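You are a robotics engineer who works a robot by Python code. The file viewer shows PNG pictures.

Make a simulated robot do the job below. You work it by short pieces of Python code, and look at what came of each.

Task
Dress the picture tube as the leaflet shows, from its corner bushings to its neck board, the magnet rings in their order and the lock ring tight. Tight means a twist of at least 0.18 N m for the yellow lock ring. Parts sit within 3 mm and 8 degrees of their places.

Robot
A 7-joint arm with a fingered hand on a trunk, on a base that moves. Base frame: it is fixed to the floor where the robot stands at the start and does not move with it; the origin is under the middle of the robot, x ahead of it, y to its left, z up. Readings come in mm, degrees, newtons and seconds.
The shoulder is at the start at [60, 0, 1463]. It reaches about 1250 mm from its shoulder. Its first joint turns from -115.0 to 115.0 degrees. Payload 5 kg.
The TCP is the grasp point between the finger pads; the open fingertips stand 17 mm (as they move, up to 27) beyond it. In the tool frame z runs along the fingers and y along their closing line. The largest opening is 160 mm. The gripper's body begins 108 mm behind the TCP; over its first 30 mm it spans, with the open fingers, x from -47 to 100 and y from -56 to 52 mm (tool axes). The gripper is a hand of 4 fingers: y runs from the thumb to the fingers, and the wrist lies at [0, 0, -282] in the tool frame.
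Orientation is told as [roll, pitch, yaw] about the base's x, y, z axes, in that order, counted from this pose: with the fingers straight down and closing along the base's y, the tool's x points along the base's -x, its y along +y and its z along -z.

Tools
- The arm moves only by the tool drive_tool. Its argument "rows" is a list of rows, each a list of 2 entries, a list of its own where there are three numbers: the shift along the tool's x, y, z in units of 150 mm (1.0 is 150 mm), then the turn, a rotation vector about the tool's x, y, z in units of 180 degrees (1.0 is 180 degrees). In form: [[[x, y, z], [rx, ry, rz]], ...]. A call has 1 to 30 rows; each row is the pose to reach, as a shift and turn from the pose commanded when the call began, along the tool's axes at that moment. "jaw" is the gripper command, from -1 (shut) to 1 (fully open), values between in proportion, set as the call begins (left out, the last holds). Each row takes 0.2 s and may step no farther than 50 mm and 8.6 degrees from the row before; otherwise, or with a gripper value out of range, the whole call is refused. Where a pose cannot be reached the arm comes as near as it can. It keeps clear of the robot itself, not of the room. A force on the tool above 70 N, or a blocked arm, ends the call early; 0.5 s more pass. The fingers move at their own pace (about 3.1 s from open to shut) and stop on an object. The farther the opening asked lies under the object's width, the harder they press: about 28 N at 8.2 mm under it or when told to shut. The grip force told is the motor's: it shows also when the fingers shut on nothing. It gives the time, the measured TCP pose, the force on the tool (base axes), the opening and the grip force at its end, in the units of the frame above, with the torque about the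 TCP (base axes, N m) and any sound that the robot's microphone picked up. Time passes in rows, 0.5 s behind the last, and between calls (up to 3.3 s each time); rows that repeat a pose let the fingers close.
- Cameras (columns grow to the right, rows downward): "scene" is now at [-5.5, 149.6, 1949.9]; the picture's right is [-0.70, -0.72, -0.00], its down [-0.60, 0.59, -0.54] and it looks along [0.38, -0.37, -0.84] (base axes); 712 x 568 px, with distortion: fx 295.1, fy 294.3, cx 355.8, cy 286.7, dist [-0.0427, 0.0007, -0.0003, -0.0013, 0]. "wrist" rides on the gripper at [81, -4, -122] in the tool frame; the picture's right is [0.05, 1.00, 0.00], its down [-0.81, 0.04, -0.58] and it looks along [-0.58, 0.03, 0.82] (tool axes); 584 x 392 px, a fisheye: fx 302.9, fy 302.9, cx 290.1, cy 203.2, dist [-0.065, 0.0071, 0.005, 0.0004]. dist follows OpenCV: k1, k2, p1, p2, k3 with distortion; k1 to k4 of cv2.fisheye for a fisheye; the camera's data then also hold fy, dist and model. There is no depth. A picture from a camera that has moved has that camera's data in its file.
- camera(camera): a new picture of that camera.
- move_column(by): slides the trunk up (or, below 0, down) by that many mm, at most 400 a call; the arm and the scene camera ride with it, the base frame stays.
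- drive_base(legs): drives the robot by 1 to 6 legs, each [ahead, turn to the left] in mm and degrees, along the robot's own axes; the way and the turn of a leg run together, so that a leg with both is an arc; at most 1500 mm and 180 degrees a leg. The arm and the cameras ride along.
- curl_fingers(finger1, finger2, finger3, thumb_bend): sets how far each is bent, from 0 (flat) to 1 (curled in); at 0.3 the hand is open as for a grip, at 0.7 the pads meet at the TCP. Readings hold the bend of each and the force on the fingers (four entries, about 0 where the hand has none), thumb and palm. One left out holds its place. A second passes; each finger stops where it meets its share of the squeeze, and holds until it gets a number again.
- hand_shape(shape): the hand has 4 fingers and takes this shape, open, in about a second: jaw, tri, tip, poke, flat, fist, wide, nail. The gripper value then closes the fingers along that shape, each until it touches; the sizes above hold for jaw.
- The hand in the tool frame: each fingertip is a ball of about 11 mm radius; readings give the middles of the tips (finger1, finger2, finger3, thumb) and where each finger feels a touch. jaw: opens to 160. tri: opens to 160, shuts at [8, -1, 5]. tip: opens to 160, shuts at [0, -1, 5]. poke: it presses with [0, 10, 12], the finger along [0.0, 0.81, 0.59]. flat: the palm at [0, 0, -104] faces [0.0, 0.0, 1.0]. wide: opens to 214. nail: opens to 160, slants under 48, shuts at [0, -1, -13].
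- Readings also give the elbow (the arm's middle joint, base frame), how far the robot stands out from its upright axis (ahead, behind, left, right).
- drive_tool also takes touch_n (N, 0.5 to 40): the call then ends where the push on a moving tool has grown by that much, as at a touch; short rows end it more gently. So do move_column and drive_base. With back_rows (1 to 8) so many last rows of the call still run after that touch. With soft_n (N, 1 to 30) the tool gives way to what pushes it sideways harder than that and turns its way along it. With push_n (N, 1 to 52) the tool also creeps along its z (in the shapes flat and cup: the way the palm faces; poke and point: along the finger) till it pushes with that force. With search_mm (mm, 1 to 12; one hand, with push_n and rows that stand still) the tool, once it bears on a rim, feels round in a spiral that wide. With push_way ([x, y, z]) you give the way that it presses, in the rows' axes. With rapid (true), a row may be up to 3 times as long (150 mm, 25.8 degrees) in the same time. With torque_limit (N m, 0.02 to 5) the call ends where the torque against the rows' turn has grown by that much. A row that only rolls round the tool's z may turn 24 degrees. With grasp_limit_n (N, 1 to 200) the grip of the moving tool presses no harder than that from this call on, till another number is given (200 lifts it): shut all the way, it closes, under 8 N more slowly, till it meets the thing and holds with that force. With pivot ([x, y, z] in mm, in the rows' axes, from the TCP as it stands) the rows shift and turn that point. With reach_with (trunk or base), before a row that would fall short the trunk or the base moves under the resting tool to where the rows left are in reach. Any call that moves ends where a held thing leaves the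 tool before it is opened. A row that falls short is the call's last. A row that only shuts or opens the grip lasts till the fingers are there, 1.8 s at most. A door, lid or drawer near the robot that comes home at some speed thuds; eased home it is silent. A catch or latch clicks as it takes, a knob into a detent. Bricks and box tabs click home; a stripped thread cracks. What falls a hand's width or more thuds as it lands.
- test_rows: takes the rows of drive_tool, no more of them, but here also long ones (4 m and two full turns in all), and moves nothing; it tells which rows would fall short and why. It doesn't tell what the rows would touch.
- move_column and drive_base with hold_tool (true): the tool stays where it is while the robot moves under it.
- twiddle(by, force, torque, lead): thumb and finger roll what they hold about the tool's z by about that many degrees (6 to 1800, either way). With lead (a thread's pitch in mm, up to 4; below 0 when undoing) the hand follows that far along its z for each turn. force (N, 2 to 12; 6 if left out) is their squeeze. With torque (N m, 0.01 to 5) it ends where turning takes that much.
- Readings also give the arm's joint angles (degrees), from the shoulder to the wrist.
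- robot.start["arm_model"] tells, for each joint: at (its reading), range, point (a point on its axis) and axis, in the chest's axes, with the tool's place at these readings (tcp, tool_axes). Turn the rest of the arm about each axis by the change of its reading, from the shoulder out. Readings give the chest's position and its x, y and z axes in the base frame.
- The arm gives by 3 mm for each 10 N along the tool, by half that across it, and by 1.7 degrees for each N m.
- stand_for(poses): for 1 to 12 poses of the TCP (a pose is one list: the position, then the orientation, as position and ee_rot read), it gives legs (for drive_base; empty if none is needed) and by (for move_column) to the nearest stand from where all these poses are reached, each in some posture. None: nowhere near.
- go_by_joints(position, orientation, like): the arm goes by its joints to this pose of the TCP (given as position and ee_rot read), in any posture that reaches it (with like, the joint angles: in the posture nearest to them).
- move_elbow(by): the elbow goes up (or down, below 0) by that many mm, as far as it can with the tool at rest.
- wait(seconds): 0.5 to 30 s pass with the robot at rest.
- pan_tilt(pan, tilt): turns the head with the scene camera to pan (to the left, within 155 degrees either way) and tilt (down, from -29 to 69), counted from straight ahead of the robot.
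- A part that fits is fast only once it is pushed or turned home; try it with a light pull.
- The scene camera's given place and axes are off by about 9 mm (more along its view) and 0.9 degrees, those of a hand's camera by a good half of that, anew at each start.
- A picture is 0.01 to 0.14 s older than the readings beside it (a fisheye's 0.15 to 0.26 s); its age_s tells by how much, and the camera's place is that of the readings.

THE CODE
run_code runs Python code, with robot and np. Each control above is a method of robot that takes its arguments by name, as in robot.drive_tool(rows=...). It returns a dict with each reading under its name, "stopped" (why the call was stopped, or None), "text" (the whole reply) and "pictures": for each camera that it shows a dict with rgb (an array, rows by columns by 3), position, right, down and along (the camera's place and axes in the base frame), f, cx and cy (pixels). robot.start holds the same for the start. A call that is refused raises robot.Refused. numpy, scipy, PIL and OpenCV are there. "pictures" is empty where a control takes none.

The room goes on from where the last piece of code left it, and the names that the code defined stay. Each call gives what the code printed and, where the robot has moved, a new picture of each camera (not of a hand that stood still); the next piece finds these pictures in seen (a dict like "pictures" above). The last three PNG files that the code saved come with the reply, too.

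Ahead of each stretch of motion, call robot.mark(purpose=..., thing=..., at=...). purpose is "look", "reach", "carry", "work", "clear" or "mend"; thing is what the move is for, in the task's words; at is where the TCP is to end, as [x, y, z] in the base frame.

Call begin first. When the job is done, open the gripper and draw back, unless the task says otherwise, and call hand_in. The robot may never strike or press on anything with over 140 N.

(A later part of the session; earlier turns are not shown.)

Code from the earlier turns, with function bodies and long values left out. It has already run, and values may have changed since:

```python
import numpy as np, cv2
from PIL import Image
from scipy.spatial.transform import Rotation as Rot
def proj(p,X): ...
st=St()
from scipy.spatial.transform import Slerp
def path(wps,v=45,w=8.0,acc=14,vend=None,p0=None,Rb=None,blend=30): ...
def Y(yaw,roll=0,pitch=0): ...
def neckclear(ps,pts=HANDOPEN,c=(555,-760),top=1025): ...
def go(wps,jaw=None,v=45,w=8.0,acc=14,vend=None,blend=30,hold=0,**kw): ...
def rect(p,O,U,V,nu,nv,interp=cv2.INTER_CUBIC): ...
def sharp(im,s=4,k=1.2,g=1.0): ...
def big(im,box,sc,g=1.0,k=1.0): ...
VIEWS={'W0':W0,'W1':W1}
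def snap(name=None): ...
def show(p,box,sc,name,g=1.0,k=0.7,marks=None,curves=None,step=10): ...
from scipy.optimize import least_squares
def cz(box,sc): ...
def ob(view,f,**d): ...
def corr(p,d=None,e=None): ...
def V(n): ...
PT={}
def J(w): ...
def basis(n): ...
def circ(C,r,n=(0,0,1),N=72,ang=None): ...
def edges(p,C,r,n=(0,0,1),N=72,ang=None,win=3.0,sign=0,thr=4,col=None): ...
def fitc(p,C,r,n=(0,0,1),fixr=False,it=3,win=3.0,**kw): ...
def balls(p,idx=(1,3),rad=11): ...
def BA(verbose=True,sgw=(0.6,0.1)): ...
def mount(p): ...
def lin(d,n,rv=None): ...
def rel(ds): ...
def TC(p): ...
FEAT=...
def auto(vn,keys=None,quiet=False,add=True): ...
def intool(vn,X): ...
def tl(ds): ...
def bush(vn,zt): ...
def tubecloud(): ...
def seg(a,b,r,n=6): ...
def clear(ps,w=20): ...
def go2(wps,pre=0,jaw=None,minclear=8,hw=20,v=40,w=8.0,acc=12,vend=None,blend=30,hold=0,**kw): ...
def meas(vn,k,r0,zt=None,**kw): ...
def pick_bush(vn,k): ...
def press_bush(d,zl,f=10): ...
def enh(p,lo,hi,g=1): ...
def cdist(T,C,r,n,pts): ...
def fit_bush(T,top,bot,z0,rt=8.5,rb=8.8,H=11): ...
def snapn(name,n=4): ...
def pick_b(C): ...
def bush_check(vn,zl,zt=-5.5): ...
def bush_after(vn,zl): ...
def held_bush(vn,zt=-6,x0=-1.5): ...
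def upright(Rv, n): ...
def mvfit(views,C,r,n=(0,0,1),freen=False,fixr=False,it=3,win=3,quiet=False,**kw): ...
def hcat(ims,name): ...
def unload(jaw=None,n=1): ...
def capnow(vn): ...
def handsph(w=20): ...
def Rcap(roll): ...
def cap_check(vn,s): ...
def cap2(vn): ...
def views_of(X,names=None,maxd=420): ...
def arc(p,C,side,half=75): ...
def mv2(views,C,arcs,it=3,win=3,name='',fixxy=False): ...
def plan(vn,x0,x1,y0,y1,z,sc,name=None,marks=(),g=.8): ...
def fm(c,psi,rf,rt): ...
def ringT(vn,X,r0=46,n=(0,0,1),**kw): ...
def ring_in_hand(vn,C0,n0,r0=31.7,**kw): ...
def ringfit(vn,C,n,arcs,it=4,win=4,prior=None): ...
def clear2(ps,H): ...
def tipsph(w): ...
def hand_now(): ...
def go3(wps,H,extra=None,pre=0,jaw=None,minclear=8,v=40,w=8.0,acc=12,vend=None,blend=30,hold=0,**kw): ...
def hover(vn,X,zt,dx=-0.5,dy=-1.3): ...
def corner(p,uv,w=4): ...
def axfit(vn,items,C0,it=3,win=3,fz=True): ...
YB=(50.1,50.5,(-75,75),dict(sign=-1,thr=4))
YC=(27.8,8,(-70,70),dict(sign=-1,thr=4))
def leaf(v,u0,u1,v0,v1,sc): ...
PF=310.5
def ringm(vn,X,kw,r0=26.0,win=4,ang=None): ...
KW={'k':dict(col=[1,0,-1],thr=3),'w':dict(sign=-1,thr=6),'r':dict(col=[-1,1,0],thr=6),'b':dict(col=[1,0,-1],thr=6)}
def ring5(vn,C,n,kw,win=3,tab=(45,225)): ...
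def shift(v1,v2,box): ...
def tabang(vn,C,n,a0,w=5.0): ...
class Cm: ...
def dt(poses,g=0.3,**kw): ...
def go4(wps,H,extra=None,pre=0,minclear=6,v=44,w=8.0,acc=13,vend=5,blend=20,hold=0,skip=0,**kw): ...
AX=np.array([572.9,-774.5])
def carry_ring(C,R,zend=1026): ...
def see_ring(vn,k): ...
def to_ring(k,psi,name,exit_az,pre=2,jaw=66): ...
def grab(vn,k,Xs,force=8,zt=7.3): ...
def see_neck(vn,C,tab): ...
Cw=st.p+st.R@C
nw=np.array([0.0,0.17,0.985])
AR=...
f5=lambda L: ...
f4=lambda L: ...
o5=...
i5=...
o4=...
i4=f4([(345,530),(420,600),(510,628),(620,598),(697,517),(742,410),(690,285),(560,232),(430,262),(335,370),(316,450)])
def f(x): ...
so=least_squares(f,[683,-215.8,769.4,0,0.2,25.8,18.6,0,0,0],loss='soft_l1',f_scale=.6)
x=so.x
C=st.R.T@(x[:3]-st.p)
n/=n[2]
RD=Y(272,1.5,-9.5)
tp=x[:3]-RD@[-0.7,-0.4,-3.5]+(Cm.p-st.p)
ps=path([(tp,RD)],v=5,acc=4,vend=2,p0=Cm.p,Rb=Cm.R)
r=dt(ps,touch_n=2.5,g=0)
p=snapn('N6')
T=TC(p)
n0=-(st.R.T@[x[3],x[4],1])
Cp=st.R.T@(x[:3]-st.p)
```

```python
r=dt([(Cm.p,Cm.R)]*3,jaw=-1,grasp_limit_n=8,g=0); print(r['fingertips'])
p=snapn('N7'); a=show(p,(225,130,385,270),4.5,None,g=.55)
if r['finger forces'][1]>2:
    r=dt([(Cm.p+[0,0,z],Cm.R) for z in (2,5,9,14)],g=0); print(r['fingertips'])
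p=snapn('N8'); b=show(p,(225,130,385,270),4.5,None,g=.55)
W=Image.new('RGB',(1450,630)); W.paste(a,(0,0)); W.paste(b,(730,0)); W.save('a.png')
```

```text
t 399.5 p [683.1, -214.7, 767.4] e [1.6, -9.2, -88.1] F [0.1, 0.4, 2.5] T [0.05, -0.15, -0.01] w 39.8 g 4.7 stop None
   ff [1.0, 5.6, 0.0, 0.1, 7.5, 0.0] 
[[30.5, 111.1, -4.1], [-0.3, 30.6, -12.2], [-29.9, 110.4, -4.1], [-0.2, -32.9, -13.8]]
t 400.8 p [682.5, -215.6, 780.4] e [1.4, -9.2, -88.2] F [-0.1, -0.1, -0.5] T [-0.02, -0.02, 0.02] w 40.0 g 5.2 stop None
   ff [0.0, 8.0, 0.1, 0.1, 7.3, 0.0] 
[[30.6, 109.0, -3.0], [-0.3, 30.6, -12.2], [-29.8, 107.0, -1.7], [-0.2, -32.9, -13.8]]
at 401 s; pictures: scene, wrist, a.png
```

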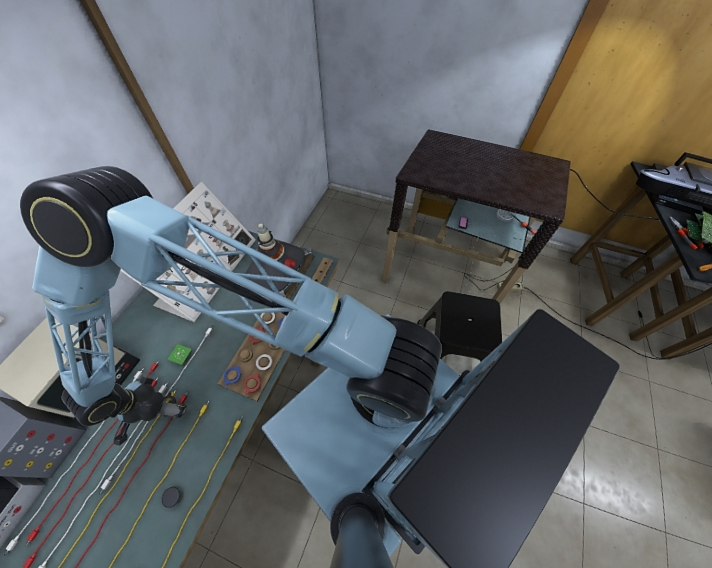

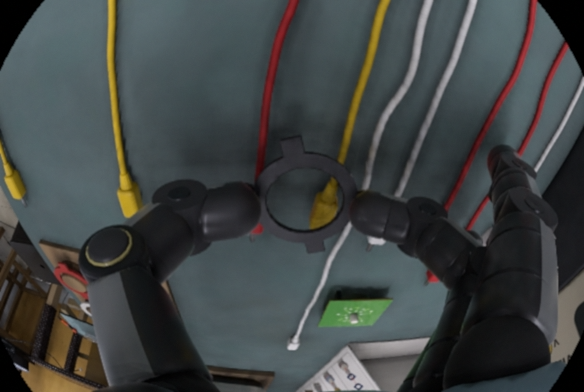

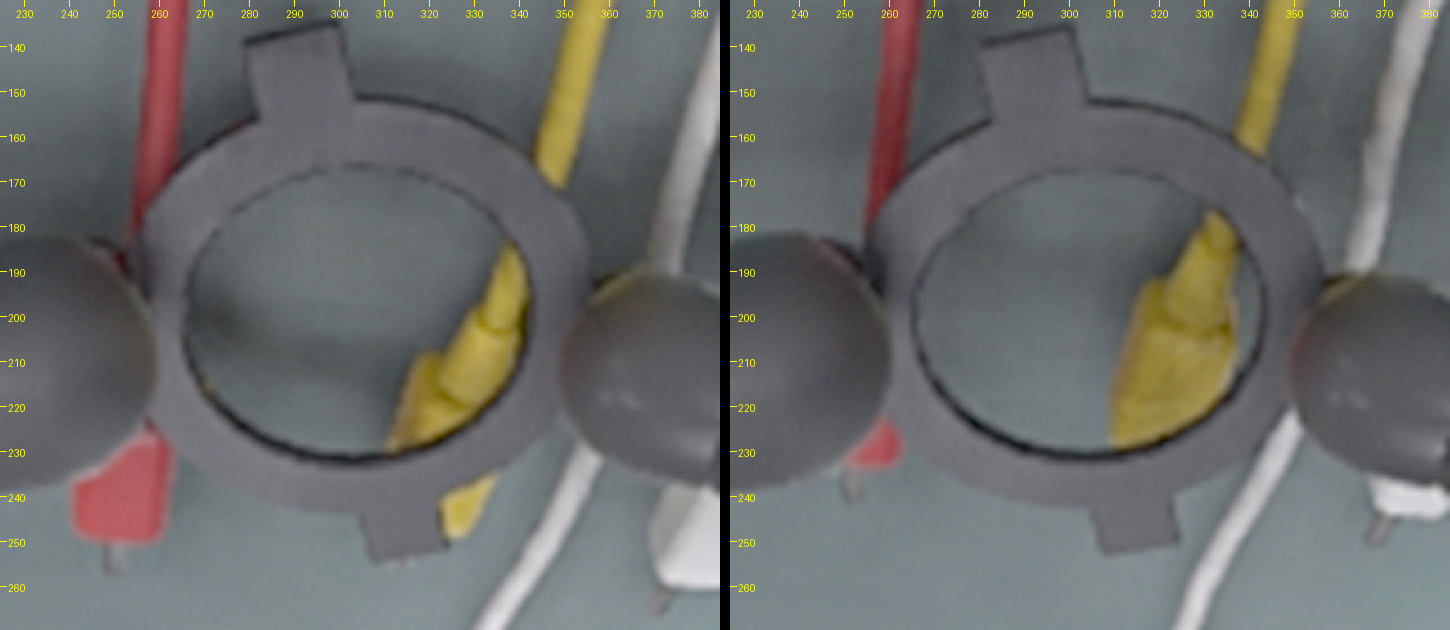

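```python
def ringpose(vn,C,n,tab,kw=None,t=2.0,win=2.5,it=4):
    kw=kw or dict(thr=2.5)
    def cut(a0,a1):
        if tab is None: return [(a0,a1)]
        out=[(a0,a1)]
        for tb in (tab-360,tab-180,tab,tab+180):
            o2=[]
            for a,b in out:
                if b<=tb-15 or a>=tb+15: o2.append((a,b)); continue
                if tb-15-a>8: o2.append((a,tb-15))
                if b-tb-15>8: o2.append((tb+15,b))
            out=o2
        return out
    ko=dict(kw); ki=dict(kw)
    if 'col' in kw: ki['col']=[-c for c in kw['col']]
    if 'sign' in kw: ki['sign']=-kw['sign']
    AR=[(25.8,t,a,ko) for a in cut(-65,65)]+[(25.8,0,a,ko) for a in cut(125,235)]+[(18.6,0,(-80,0),ki),(18.6,0,(0,80),ki),(18.6,t,(100,150),ki),(18.6,t,(210,260),ki)]
    return ringfit(vn,C,n,AR,win=win,it=it)
T,C,n,Es=ringpose('N8',[-0.3,0.3,-3.5],[-0.04,0,1],-14)
ta=tabang('N8',C,n,-14); print(ta)
show(VIEWS['N8'],(225,130,385,270),7,'a.png',g=.55,curves=[proj(T,circ(C,25.8,n)),proj(T,circ(C,18.6,n))])
```

```text
N8 [ 0.5 -0.3 -5.6] [0.019, -0.009, 1.0] 0.43 [10, 27, 22, 24, 24, 26, 30, 30]
(np.float64(-15.75), np.float64(107.7))
at 401 s; pictures: a.png
```

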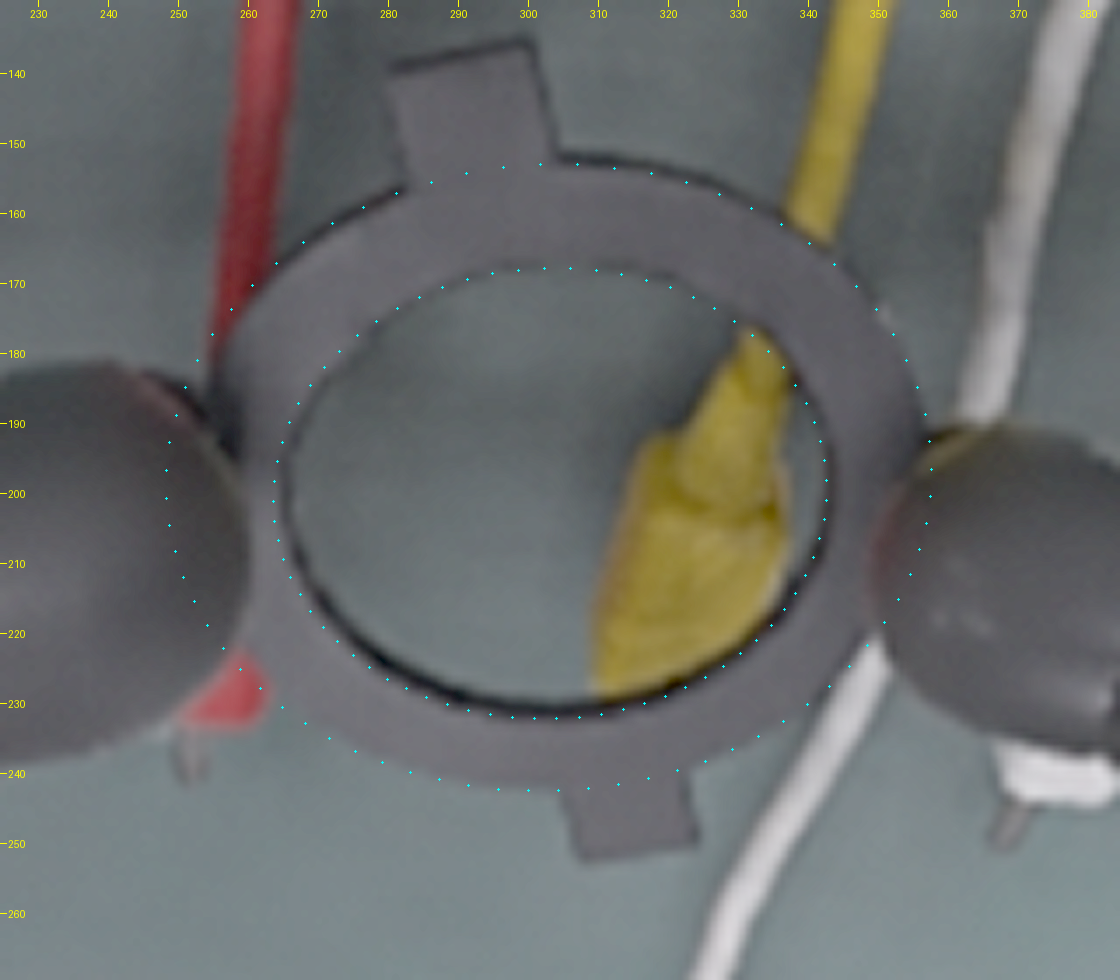

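```python
C=np.array([0,0.2,-4.0]); RK=Y(250,0,0)
MRn=np.c_[circ([0,0,-3],31,N=20),np.full(20,3.)]
xy=AX-(RK@C)[:2]
robot.mark(purpose='carry',thing='black magnet ring',at=[573,-774,962])
wps=[(Cm.p+[0,-5,32],Y(270,1,-8)),(np.array([620,-500,835.]),Y(256,0,-2)),(np.array([585,-680,1020.]),RK),(np.r_[xy+[2,22],1046],RK),(np.r_[xy,1040],RK),(np.r_[xy,1005],RK)]
r=go4(wps,hand_now(),MRn,v=40,acc=10,vend=5,blend=14,skip=3); print(r['joint angles'],r['fingertips'])
def see_neck(vn,C,tab,kw=None,t=2.0):
    p=snapn(vn); T=TC(p); nt=st.R.T@[0,0,-1.]
    T,C2,n2,Es2=ringpose(vn,C,[0,0,1],tab,kw or dict(thr=4),t=t,win=2)
    Ca,Es=axfit(vn,[YB,YC],[*(st.R.T@np.r_[AX-st.p[:2],942-st.p[2]])[:2],st.p[2]-942])
    Cs=Ca-nt*(Ca[2]-C2[2])/nt[2]; off=Cs-C2
    print('axis at ring',Cs.round(2),'offset',off.round(2).tolist(),'tabs',tabang(vn,C2,n2,tab) if tab is not None else None,'axis in readings',(st.p+st.R@Cs).round(1))
    show(p,(225,110,385,265),6,'a.png',g=.7,curves=[proj(T,circ(C2,25.8,n2)),proj(T,circ(C2,18.6,n2)),proj(T,circ(Ca-nt*55.5,17.3,nt,N=24))]); return C2,n2,off
if not r['stopped']: C2,n2,off=see_neck('N9',C,-15)
```

```text
rows 22 clear (np.float64(27.7), 37, [0.0, 31.0, -12.0, 11.0]) (np.float64(17.5), 36, [-29.0, 10.0, -3.0, 3.0])
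t 405.7 p [571.7, -773.9, 1003.6] e [-0.1, 0.1, -109.8] F [0.1, -1.1, -0.4] T [0.0, 0.01, -0.02] w 39.9 g 5.0 stop None
   ff [0.0, 8.6, 0.0, 0.1, 8.3, 0.0] 
[43.1, 43.0, 47.1, 105.8, -40.7, 49.7, 14.1] [[30.6, 109.0, -3.0], [-0.3, 30.6, -12.2], [-29.8, 107.0, -1.7], [-0.2, -32.9, -13.8]]
N9 [-1.7  0.8 -2.2] [-0.013, -0.004, 1.0] 0.21 [19, 26, 30, 30, 29, 30, 25, 30]
N9 axis [-0.5, 1.28, 61.44] res 0.18 [40, 40]
axis at ring [-0.4  1.2 -2.2] offset [1.31, 0.36, -0.0] tabs (np.float64(-14.5), np.float64(84.7)) axis in readings [ 572.7 -774.7 1005.8]
at 406 s; pictures: scene, wrist, a.png
```

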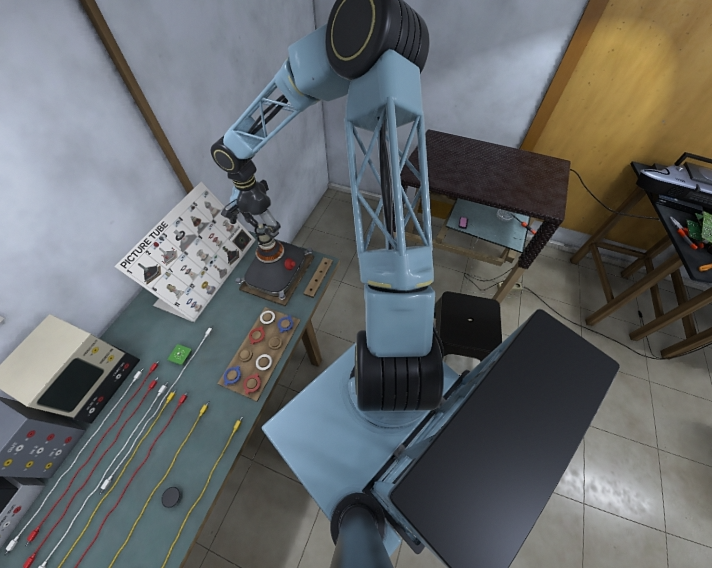

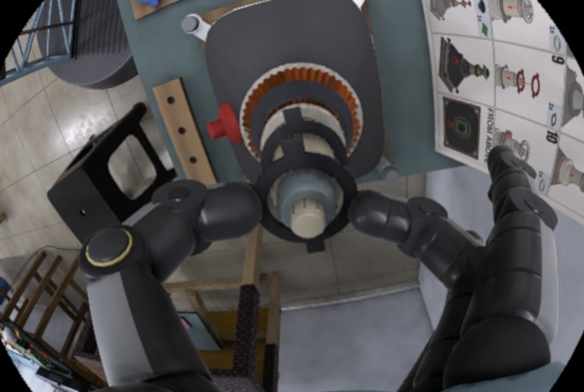

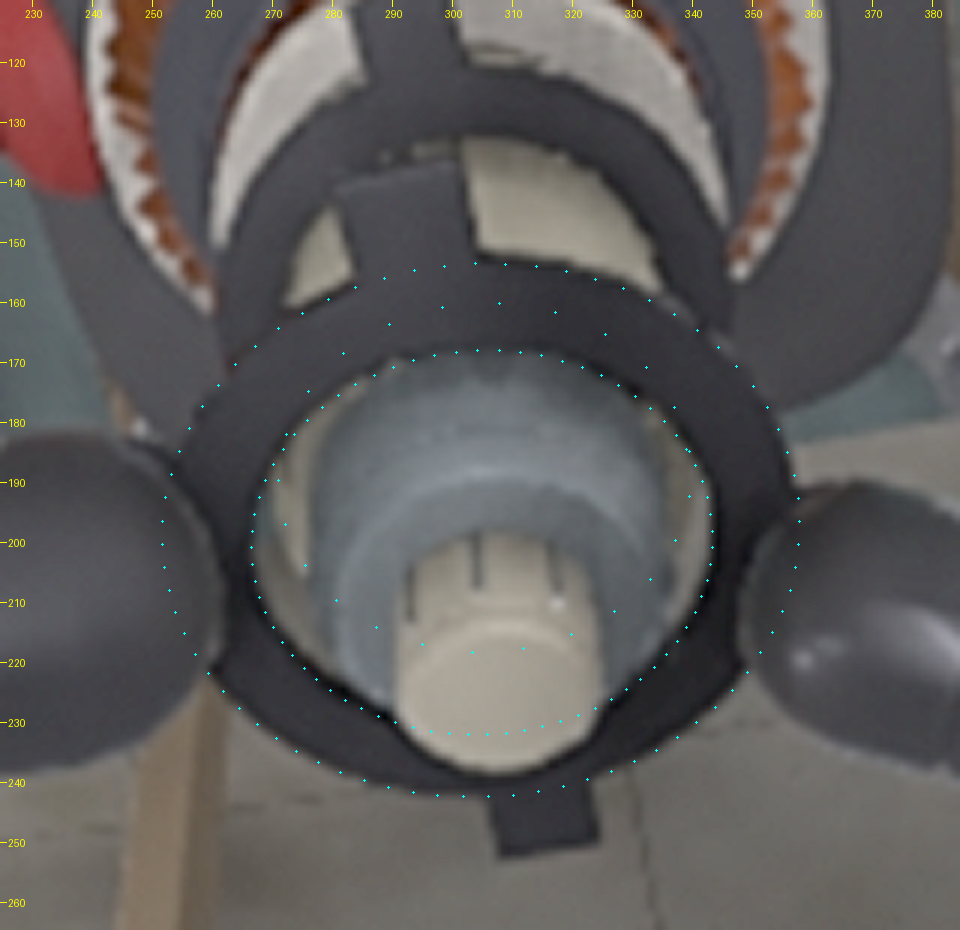

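```python
def seat(off,zseat,touch=2.2):
    d=st.R@[off[0],off[1],0]; d[2]=0; D=st.p[2]-zseat
    zs=[1.5,4,7,11]+list(np.arange(16,D-5,5.))+[D-4,D-2,D,D+1.5,D+3]
    return dt([(Cm.p+d+[0,0,-z],Cm.R) for z in zs],touch_n=touch,g=0)
r=seat([0.6,0.3],965)
C2,n2,off=see_neck('N10',C2,-15)
```

```text
t 408.9 p [573.5, -774.4, 965.7] e [0.0, 0.1, -109.8] F [-0.2, 0.6, 1.6] T [0.02, 0.0, -0.01] w 40.0 g 4.9 stop stopped in row 13: the force on the tool changed by as much as was asked; the commanded pose now lies on the row's line, as far along as the tool got
   ff [0.1, 9.8, 0.0, 0.1, 9.0, 0.0] 
N10 [-0.7  0.1 -2.4] [0.058, -0.089, 1.0] 0.33 [5, 14, 1, 1, 30, 30, 3, 10]
N10 axis [-1.03, 0.25, 22.9] res 0.14 [40, 40]
axis at ring [-1.   0.2 -2.5] offset [-0.28, 0.14, 0.0] tabs (np.float64(-13.75), np.float64(83.9)) axis in readings [ 573.4 -775.4  968.1]
at 409 s; pictures: scene, wrist, a.png
```

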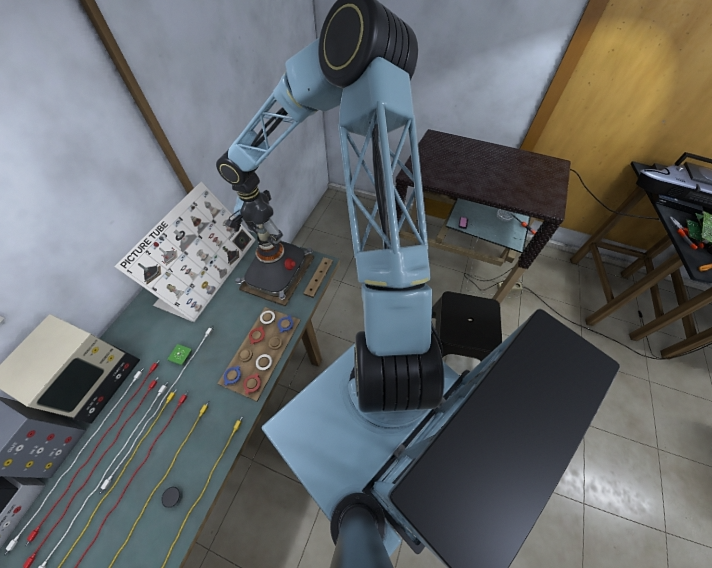

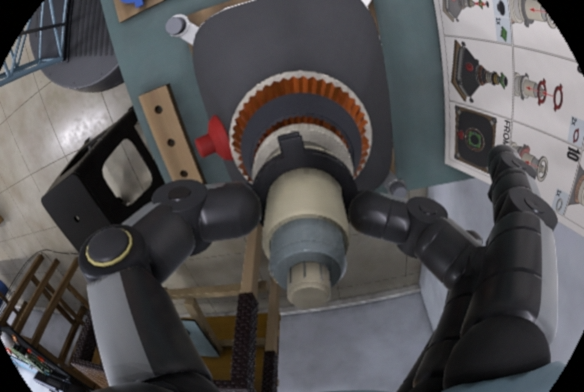

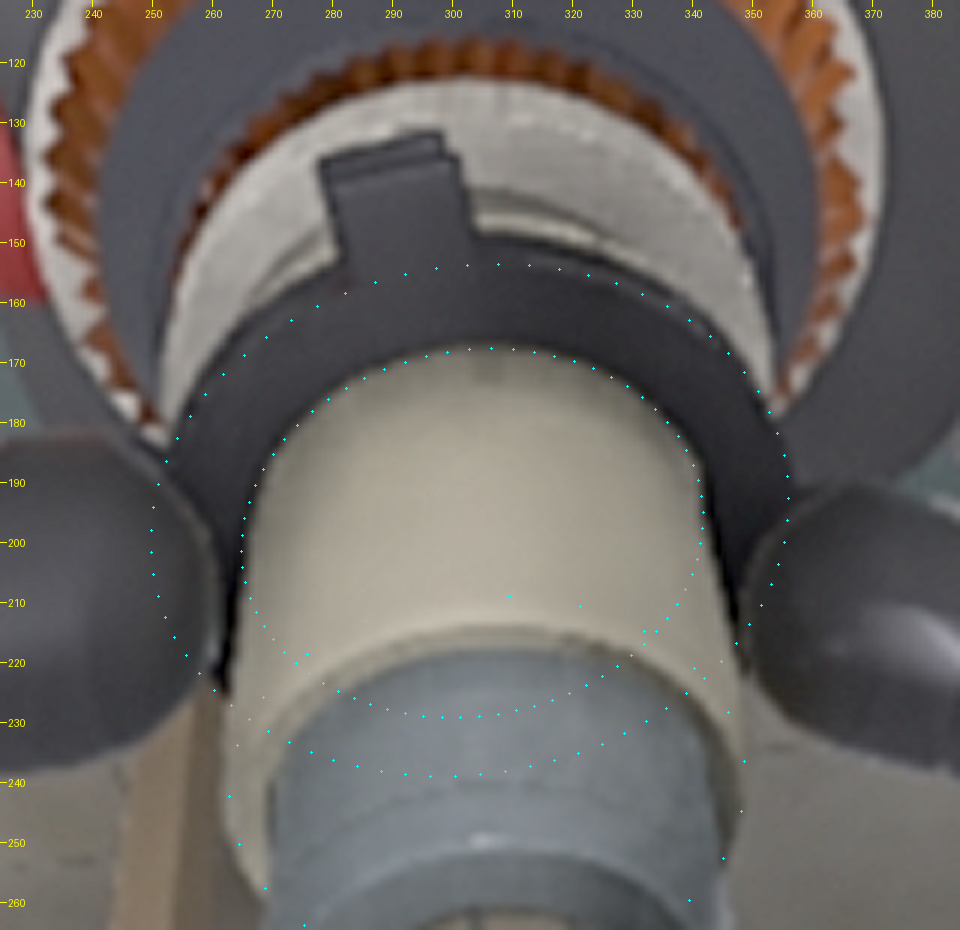

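```python
def to_ring(k,psi,name,exit_az,pre=2,jaw=46.5,zh=800.):
    robot.mark(purpose='reach',thing=name,at=[*PT[k][:2].round(1),774])
    p0=Cm.p; e=np.array([np.cos(np.radians(exit_az)),np.sin(np.radians(exit_az)),0]); R=Y(psi,0,0)
    sl=Slerp([0,1],Rot.from_matrix([Cm.R,R])); Rm=lambda t:sl(t).as_matrix()
    P1=p0+[0,0,20]; P2=P1+e*52+[0,0,12]; tgt=np.r_[PT[k][:2],zh]
    u=P2-tgt; u[2]=0; u/=np.linalg.norm(u)
    wps=[(P1,Cm.R),(P2,Rm(0.02)),(tgt+u*35+[0,0,85],Rm(0.88)),(tgt+[0,0,34],R),(tgt,R)]
    ps=path(wps,v=46,acc=11,vend=6,blend=12,p0=Cm.p,Rb=Cm.R); cs=[float(clear2([q],handsph(jaw))[0]) for q in ps]; print(cs[:7],min(cs[4:])); assert min(cs)>2.5 and min(cs[4:])>8
    r=dt([(Cm.p+[0,0,.6],Cm.R)]*pre+ps,jaw=J(jaw)); print(r['joint angles'],r['fingertips']); return r
r=to_ring('w1',PF,'white spacer ring',70)
A,Xs=see_ring('O0','w1')
```

```text
[5.6, 8.1, 26.7, 40.9, 50.0, 63.3, 66.7] 16.9
t 413.4 p [520.3, -576.4, 799.4] e [0.1, 0.1, -49.5] F [-0.5, 1.0, 0.6] T [-0.01, 0.0, 0.02] w 47.7 g 0.0 stop None
   ff [0.0, 0.1, 0.0, 0.0, 0.0, 0.0] 
[26.9, 54.3, 37.5, 126.1, -79.3, 30.1, 4.6] [[29.9, 122.7, -12.1], [0.3, 32.9, -11.6], [-30.0, 125.0, -14.0], [-0.2, -35.9, -14.6]]
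O0 ring [-1.16, -0.21, 22.83] r 26.2 res 0.06 72 -> by size [-0.53, -0.27, 21.72]
at 413 s; pictures: scene, wrist, a.png
```

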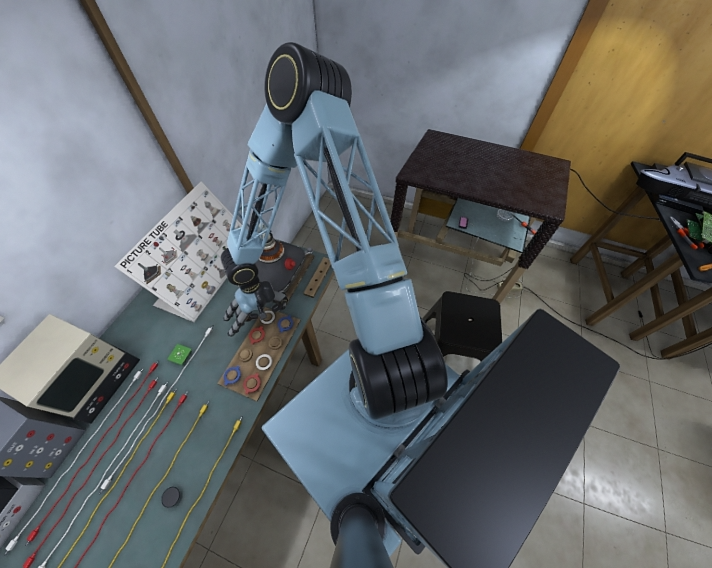

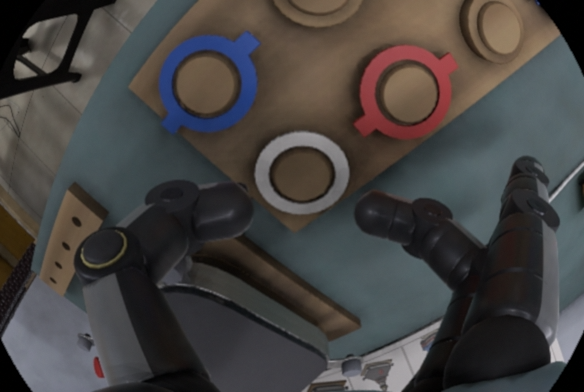

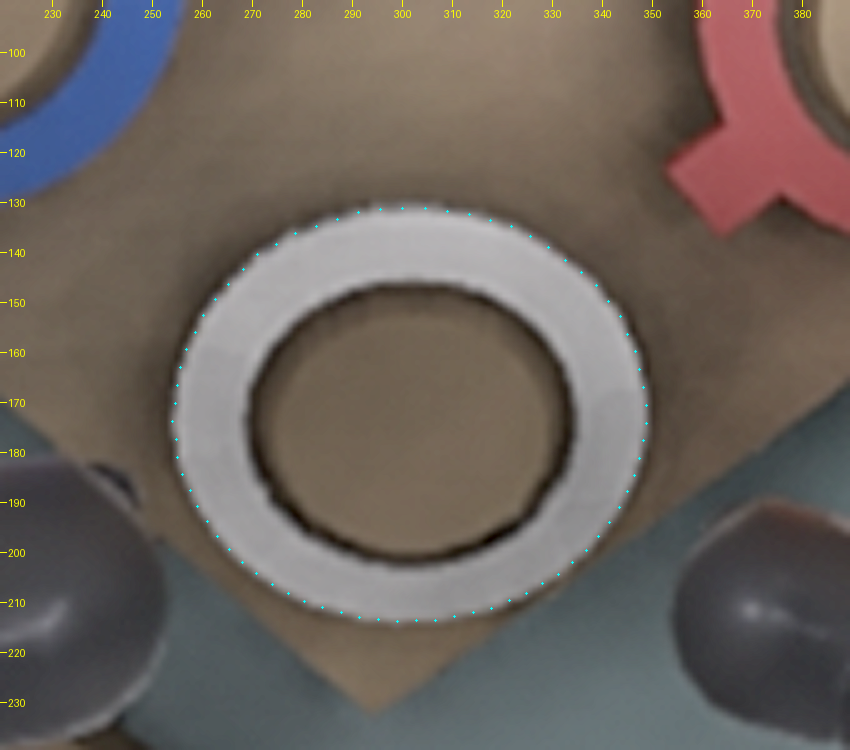

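```python
def grabn(vn,k,X,force=8,zt=-3.7,r0=26.0):
    d=np.r_[X[:2]-[-0.5,-0.2],0]; D=X[2]-zt
    r=dt([(Cm.p+Cm.R@(d*f+[0,0,z]),Cm.R) for f,z in ((.7,8),(1,17),(1,D-3),(1,D))],g=0)
    p=snapn(vn+'a'); A,X1,E=ringm(vn+'a',[-0.5,-0.2,zt],KW[k[0]],r0=r0)
    e=X1-[-0.5,-0.2,zt]; tgt=Cm.p+Cm.R@(e*[abs(e[0])>1.2,abs(e[1])>1.5,abs(e[2])>1.0]); 
    if np.linalg.norm(tgt-Cm.p)>0: dt([(tgt,Cm.R)],g=0)
    r=dt([(Cm.p,Cm.R)]*3,jaw=-1,grasp_limit_n=force,g=0); print(r['fingertips'])
    p=snapn(vn); A,X2,E=ringm(vn,[-0.5,0,zt],KW[k[0]],r0=r0); FEAT.pop(k,None)
    show(p,(225,130,385,270),6,'a.png',g=.7,curves=[E]); return X2
X2=grabn('O1','w1',(A+Xs)/2,r0=26.1)
```

```text
t 414.5 p [522.6, -576.6, 773.5] e [0.0, 0.0, -49.7] F [0.3, 1.1, 0.5] T [0.01, 0.01, 0.02] w 47.7 g 0.1 stop None
   ff [0.0, 0.0, 0.0, 0.0, 0.0, 0.0] 
O1a ring [1.59, 0.25, -3.7] r 25.55 res 0.09 72 -> by size [-0.13, 0.44, -1.14]
t 415.0 p [521.0, -577.3, 769.8] e [0.0, 0.0, -49.7] F [0.5, -0.2, 0.9] T [0.01, 0.02, 0.01] w 47.8 g 0.1 stop None
   ff [0.0, 0.2, 0.0, 0.1, 0.7, 0.0] 
t 416.1 p [520.8, -577.3, 770.3] e [0.0, 0.0, -49.7] F [0.0, -0.5, 1.6] T [-0.01, 0.0, 0.03] w 45.9 g 4.8 stop None
   ff [0.0, 3.1, 0.1, 0.0, 3.0, 0.0] 
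[[29.7, 114.8, -7.3], [0.2, 30.9, -11.9], [-30.9, 113.7, -7.0], [-0.3, -34.7, -13.6]]
O1 ring [-1.15, -0.44, -3.7] r 26.59 res 0.1 61 -> by size [0.37, -0.58, -5.89]
at 416 s; pictures: scene, wrist, a.png
```

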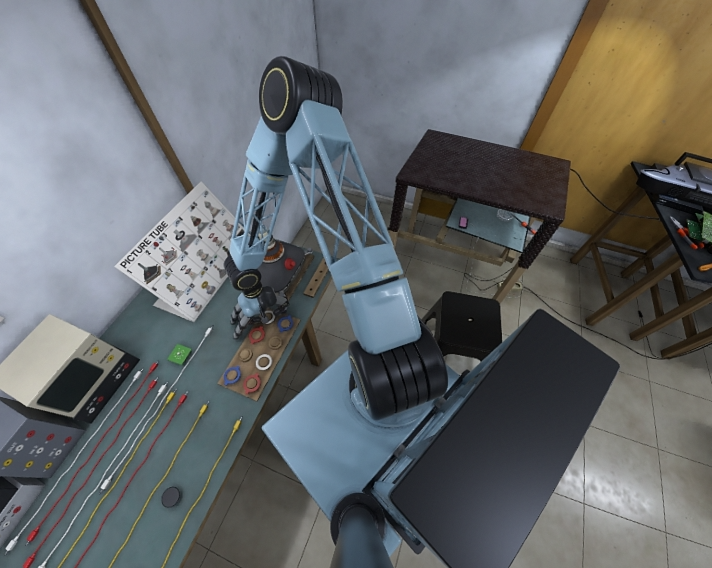

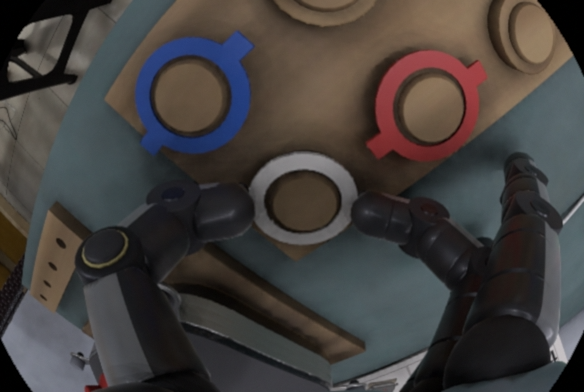

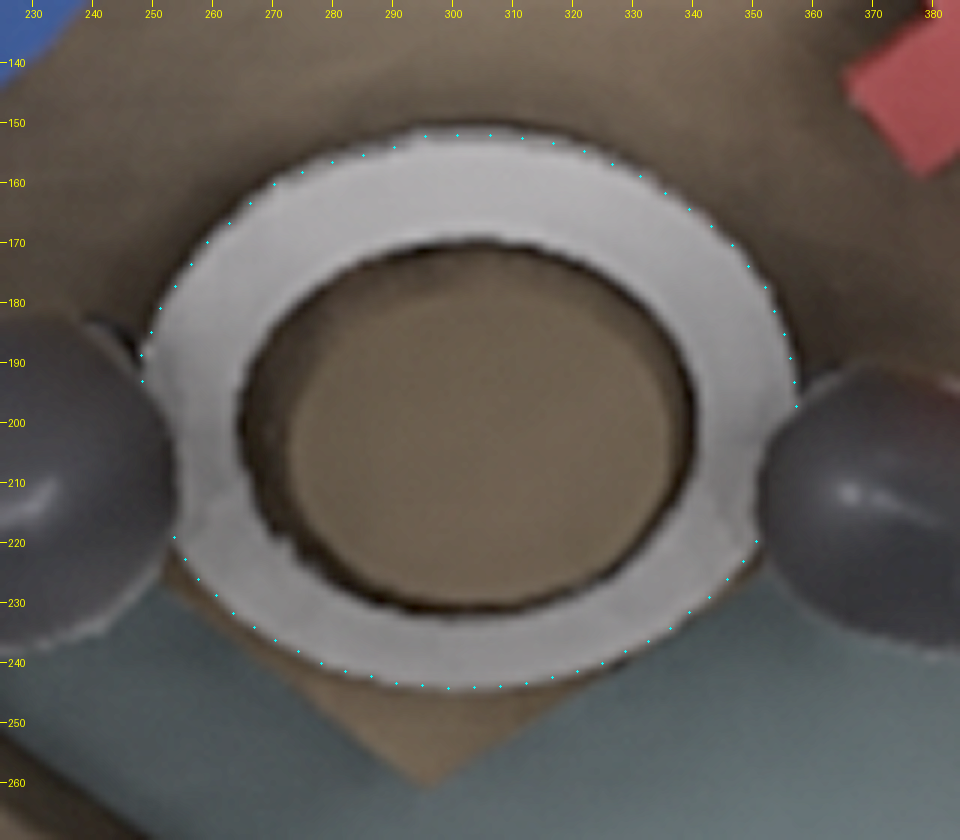

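```python
robot.mark(purpose='carry',thing='white spacer ring',at=[573,-774,967])
r=dt([(Cm.p+[0,0,z],Cm.R) for z in (1.5,2.5,3.5,5,8,12)],g=0); print(r['fingertips'])
p=snapn('O2'); T,C,n,Es=ringpose('O2',[0,-0.3,-4],[0,0,1],None,KW['w'],t=0)
show(p,(225,130,385,270),6,'a.png',g=.7,curves=Es)
```

```text
t 417.8 p [520.4, -576.5, 783.0] e [0.0, 0.0, -49.7] F [0.3, 0.2, -0.3] T [0.01, -0.04, 0.04] w 39.1 g 4.8 stop None
   ff [0.0, 6.7, 0.0, 0.0, 6.2, 0.0] 
[[29.9, 107.2, -2.1], [0.0, 30.0, -12.4], [-29.7, 107.5, -2.2], [-0.4, -32.8, -14.3]]
O2 [-2.3  0.1  1.2] [-0.064, -0.05, 1.0] 0.48 [22, 30, 30, 30, 30, 30]
at 418 s; pictures: scene, wrist, a.png
```

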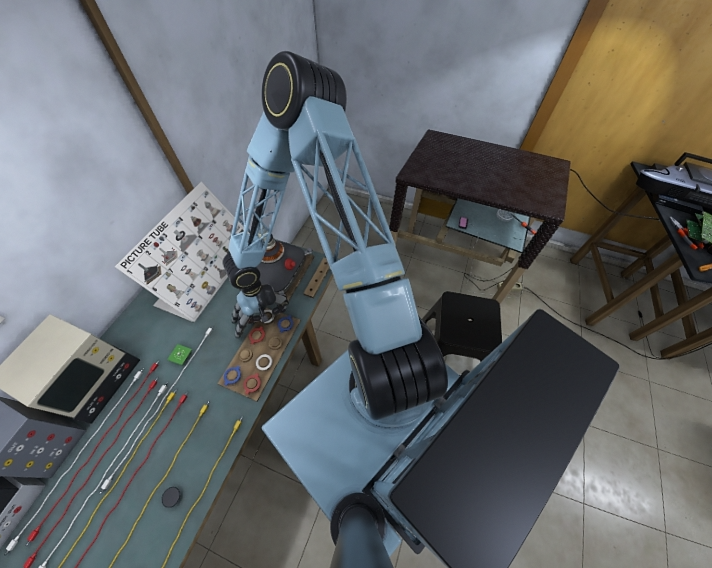

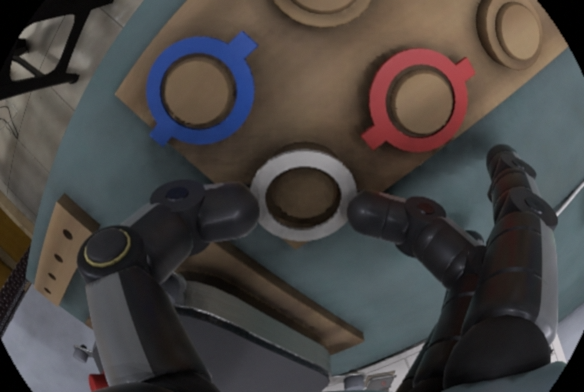

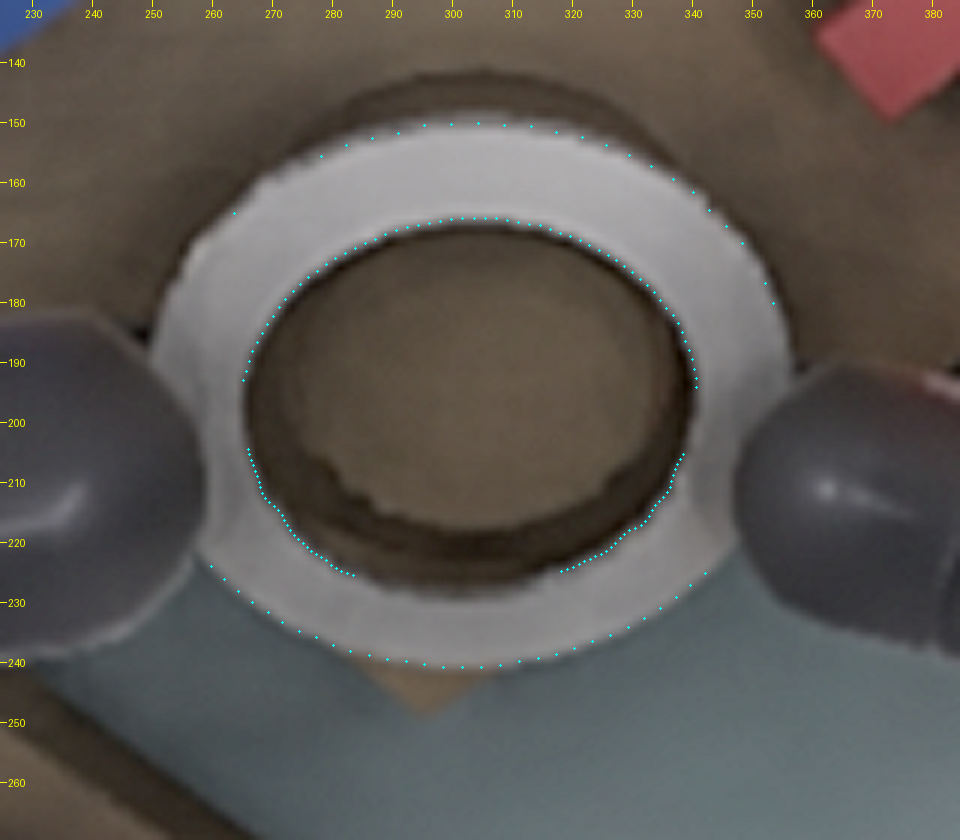

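```python
def ringpose(vn,C,n,tab,kw=None,t=2.0,win=2.5,it=4):
    kw=kw or dict(thr=2.5); ro,ri=(25.8,18.6) if tab is not None else (26.1,18.2)
    def cut(a0,a1):
        if tab is None: return [(a0,a1)]
        out=[(a0,a1)]
        for tb in (tab-360,tab-180,tab,tab+180):
            o2=[]
            for a,b in out:
                if b<=tb-15 or a>=tb+15: o2.append((a,b)); continue
                if tb-15-a>8: o2.append((a,tb-15))
                if b-tb-15>8: o2.append((tb+15,b))
            out=o2
        return out
    ko=dict(kw); ki=dict(kw)
    if 'col' in kw: ki['col']=[-c for c in kw['col']]
    if 'sign' in kw: ki['sign']=-kw['sign']
    AR=[(ro,t,a,ko) for a in cut(-65,65)]+[(ro,0,a,ko) for a in cut(125,235)]+[(ri,0,(-80,0),ki),(ri,0,(0,80),ki),(ri,t,(100,150),ki),(ri,t,(210,260),ki)]
    return ringfit(vn,C,n,AR,win=win,it=it)
T,C,n,Es=ringpose('O2',[0,-0.3,-2],[0,0,1],None,KW['w'],t=0.5); ringm('O2',[0,0,-2],KW['w'],r0=26.1)
def carry_n(C,R,zend=1005):
    xy=AX-(R@C)[:2]; p0=Cm.p; u=(p0[:2]-xy); u/=np.linalg.norm(u)
    wps=[(p0+[0,0,30],Cm.R),(np.r_[xy+u*100,1022],R),(np.r_[xy+u*24,1046],R),(np.r_[xy,1040],R),(np.r_[xy,zend],R)]
    r=go4(wps,hand_now(),MRn,v=40,acc=10,vend=5,blend=13,skip=3); print(r['joint angles'],r['fingertips']); return r
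r=carry_n(np.array([-0.5,0,-2]),Y(PF))
if not r['stopped']: C2,n2,off=see_neck('O3',C,None,dict(thr=4),t=0.5)
```

```text
O2 [ 0.  -0.3 -2.7] [0.0, -0.024, 1.0] 0.2 [30, 30, 30, 30, 30, 30]
O2 ring [-0.41, -0.35, -2.0] r 26.25 res 0.11 59 -> by size [0.05, -0.39, -2.67]
rows 14 clear (np.float64(15.3), 0, [0.0, -60.0, -28.0, 15.0]) (np.float64(18.9), 20, [-29.0, -10.0, -3.0, 3.0])
t 421.0 p [571.4, -774.2, 1004.4] e [0.1, 0.0, -49.7] F [0.2, -0.1, -0.5] T [0.02, -0.03, 0.01] w 39.2 g 5.1 stop None
   ff [0.0, 7.2, 0.1, 0.1, 7.2, 0.0] 
[49.3, 48.4, 57.4, 105.9, -50.0, 55.2, -39.4] [[29.9, 107.2, -2.1], [0.0, 30.0, -12.4], [-29.7, 107.5, -2.2], [-0.4, -32.8, -14.3]]
O3 [ 0.2 -0.3 -3. ] [0.013, -0.012, 1.0] 0.19 [30, 29, 30, 25, 27, 27]
O3 axis [-1.87, 0.73, 62.41] res 0.13 [40, 36]
axis at ring [-1.9  0.8 -3. ] offset [-2.06, 1.14, -0.0] tabs None axis in readings [ 573.3 -775.1 1007.4]
at 421 s; pictures: scene, wrist, a.png
```

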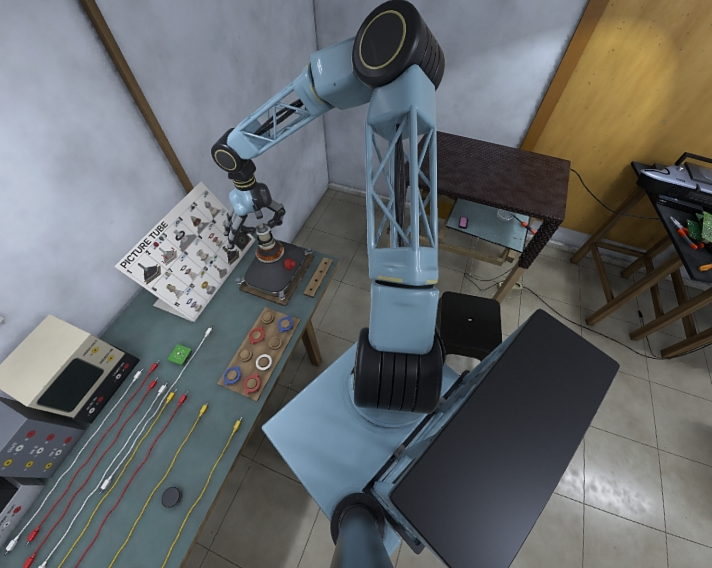

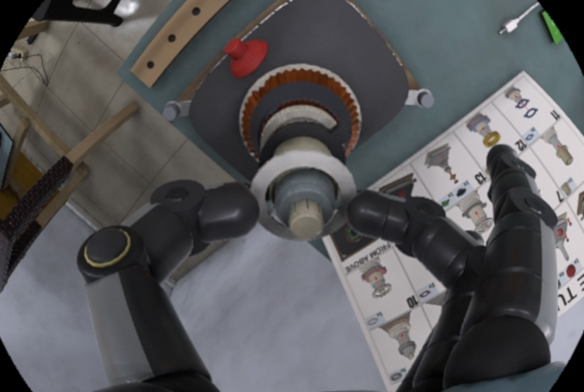

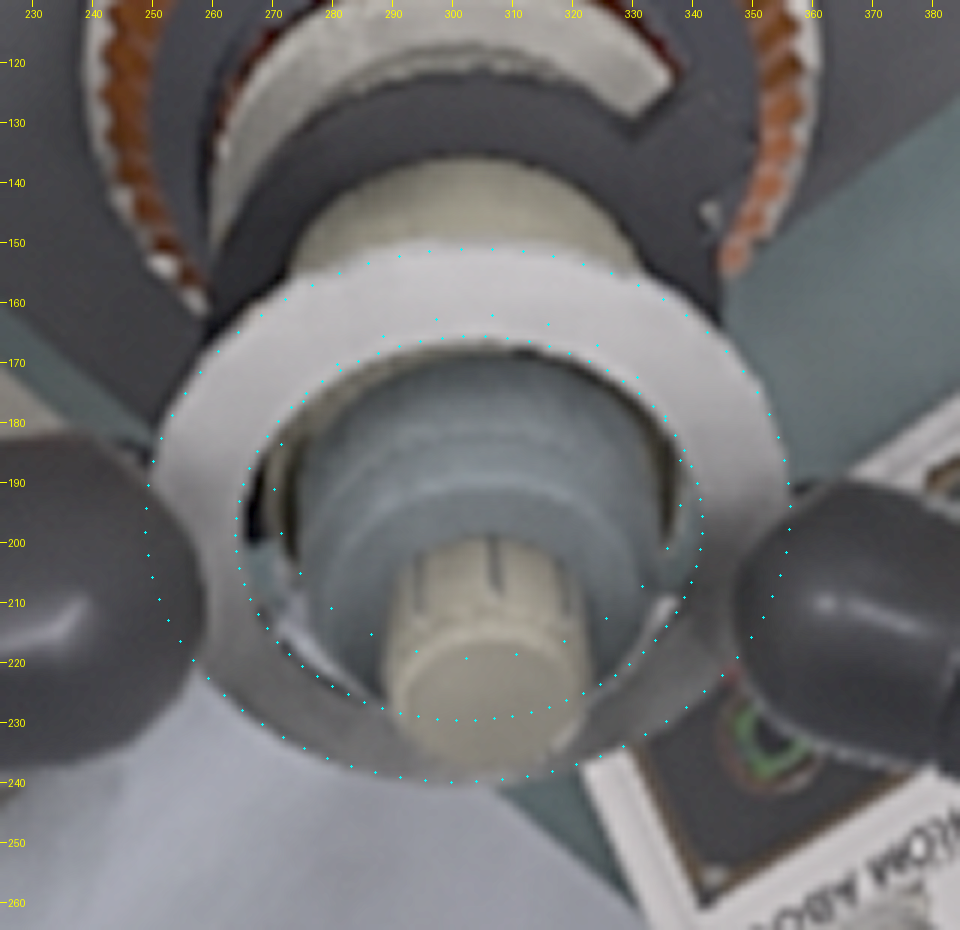

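```python
r=seat([-1.7,0.9],967.5); print(st.R.T@np.array(r['ft_force']))
C2,n2,off=see_neck('O4',C2,None,dict(thr=4),t=0.5)
```

```text
t 423.4 p [573.7, -774.2, 976.2] e [0.1, 0.0, -49.7] F [-1.6, 0.5, -0.8] T [0.01, 0.04, -0.01] w 38.9 g 4.8 stop stopped in row 9: the force on the tool changed by as much as was asked; the commanded pose now lies on the row's line, as far along as the tool got
   ff [0.2, 7.8, 0.0, 0.0, 8.0, 0.0] 
[ 1.4 -0.9  0.8]
O4 [ 0.2 -0.6 -2.7] [-0.009, -0.072, 1.0] 0.22 [30, 8, 27, 27, 2, 4]
O4 axis [0.52, -0.25, 33.03] res 0.15 [40, 37]
axis at ring [ 0.5 -0.2 -2.7] offset [0.28, 0.45, -0.0] tabs None axis in readings [ 573.2 -773.9  978.9]
at 423 s; pictures: scene, wrist, a.png
```

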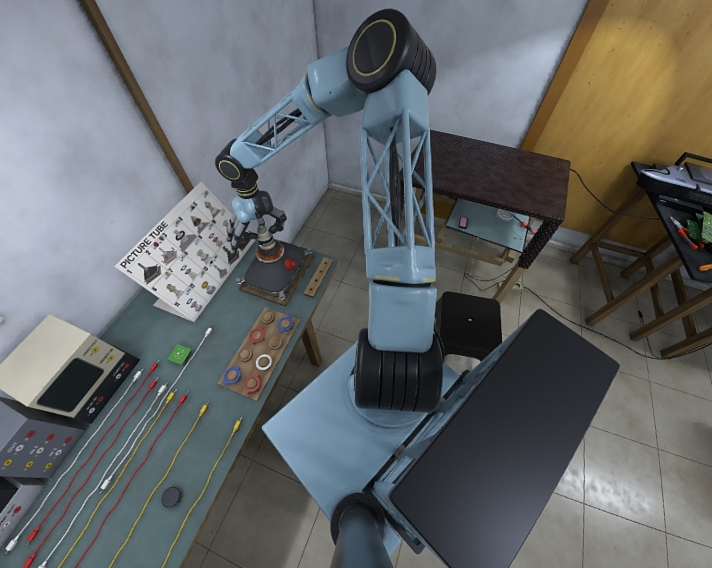

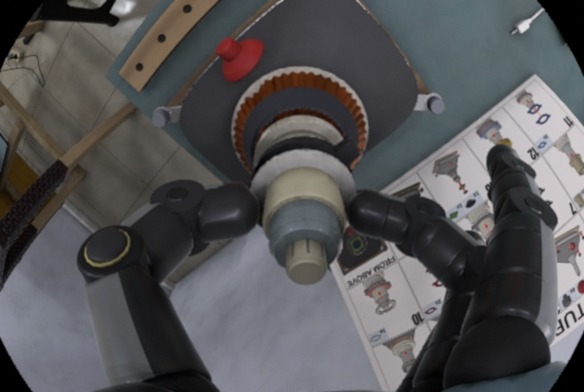

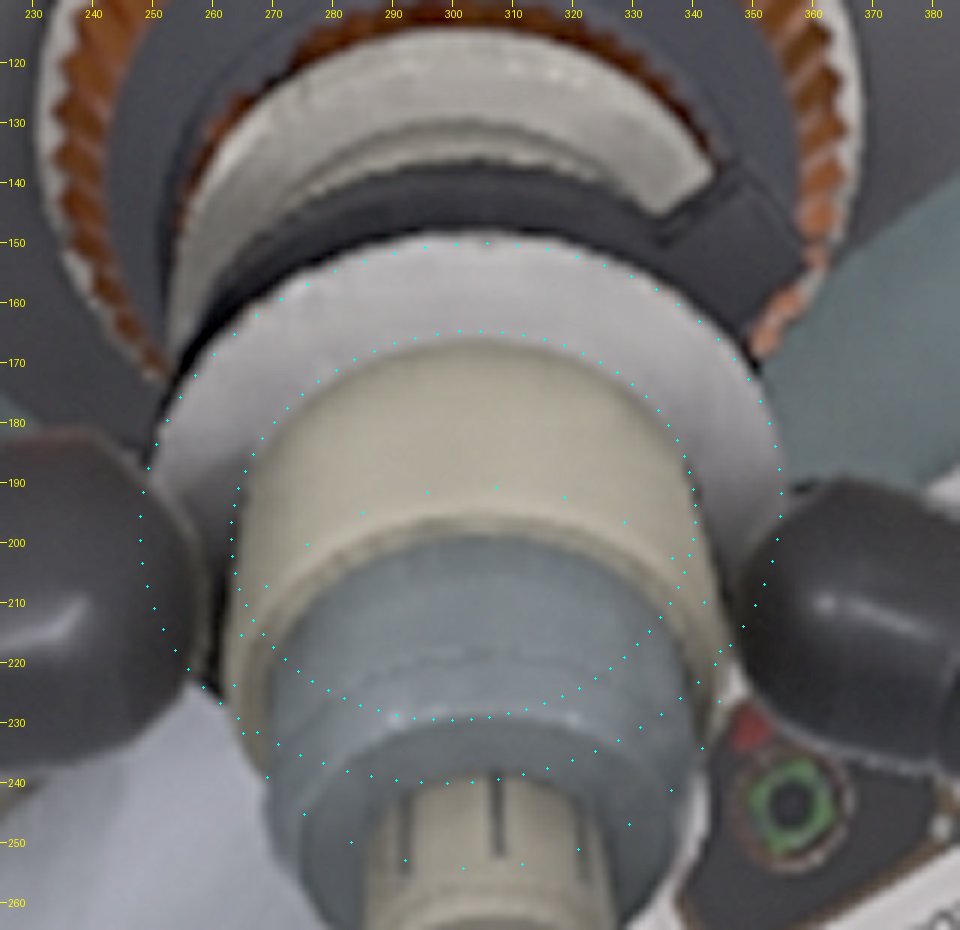

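```python
d=st.R@[0.7,-0.2,0]; d[2]=0
r=dt([(Cm.p+d+[0,0,-z],Cm.R) for z in (2,5,7,8.5,10,11.5)],touch_n=3,g=0); print(st.R.T@np.array(r['ft_force']))
C2,n2,off=see_neck('O5',C2,None,dict(thr=4),t=0.5)
```

```text
t 425.1 p [574.1, -774.2, 969.3] e [0.1, -0.1, -49.7] F [0.5, 0.4, 1.7] T [-0.02, -0.02, 0.02] w 38.3 g 4.4 stop stopped in row 6: the force on the tool changed by as much as was asked; the commanded pose now lies on the row's line, as far along as the tool got
   ff [0.0, 8.6, 0.0, 0.1, 10.3, 0.0] 
[-0.   0.6 -1.7]
O5 [ 0.4 -0.7 -3.7] [-0.062, 0.026, 1.0] 0.25 [30, 11, 28, 27, 1, 8]
O5 axis [0.17, -0.09, 26.19] res 0.16 [40, 38]
axis at ring [ 0.1 -0.  -3.7] offset [-0.29, 0.7, 0.0] tabs None axis in readings [ 574.  -774.1  973. ]
at 425 s; pictures: scene, wrist, a.png
```

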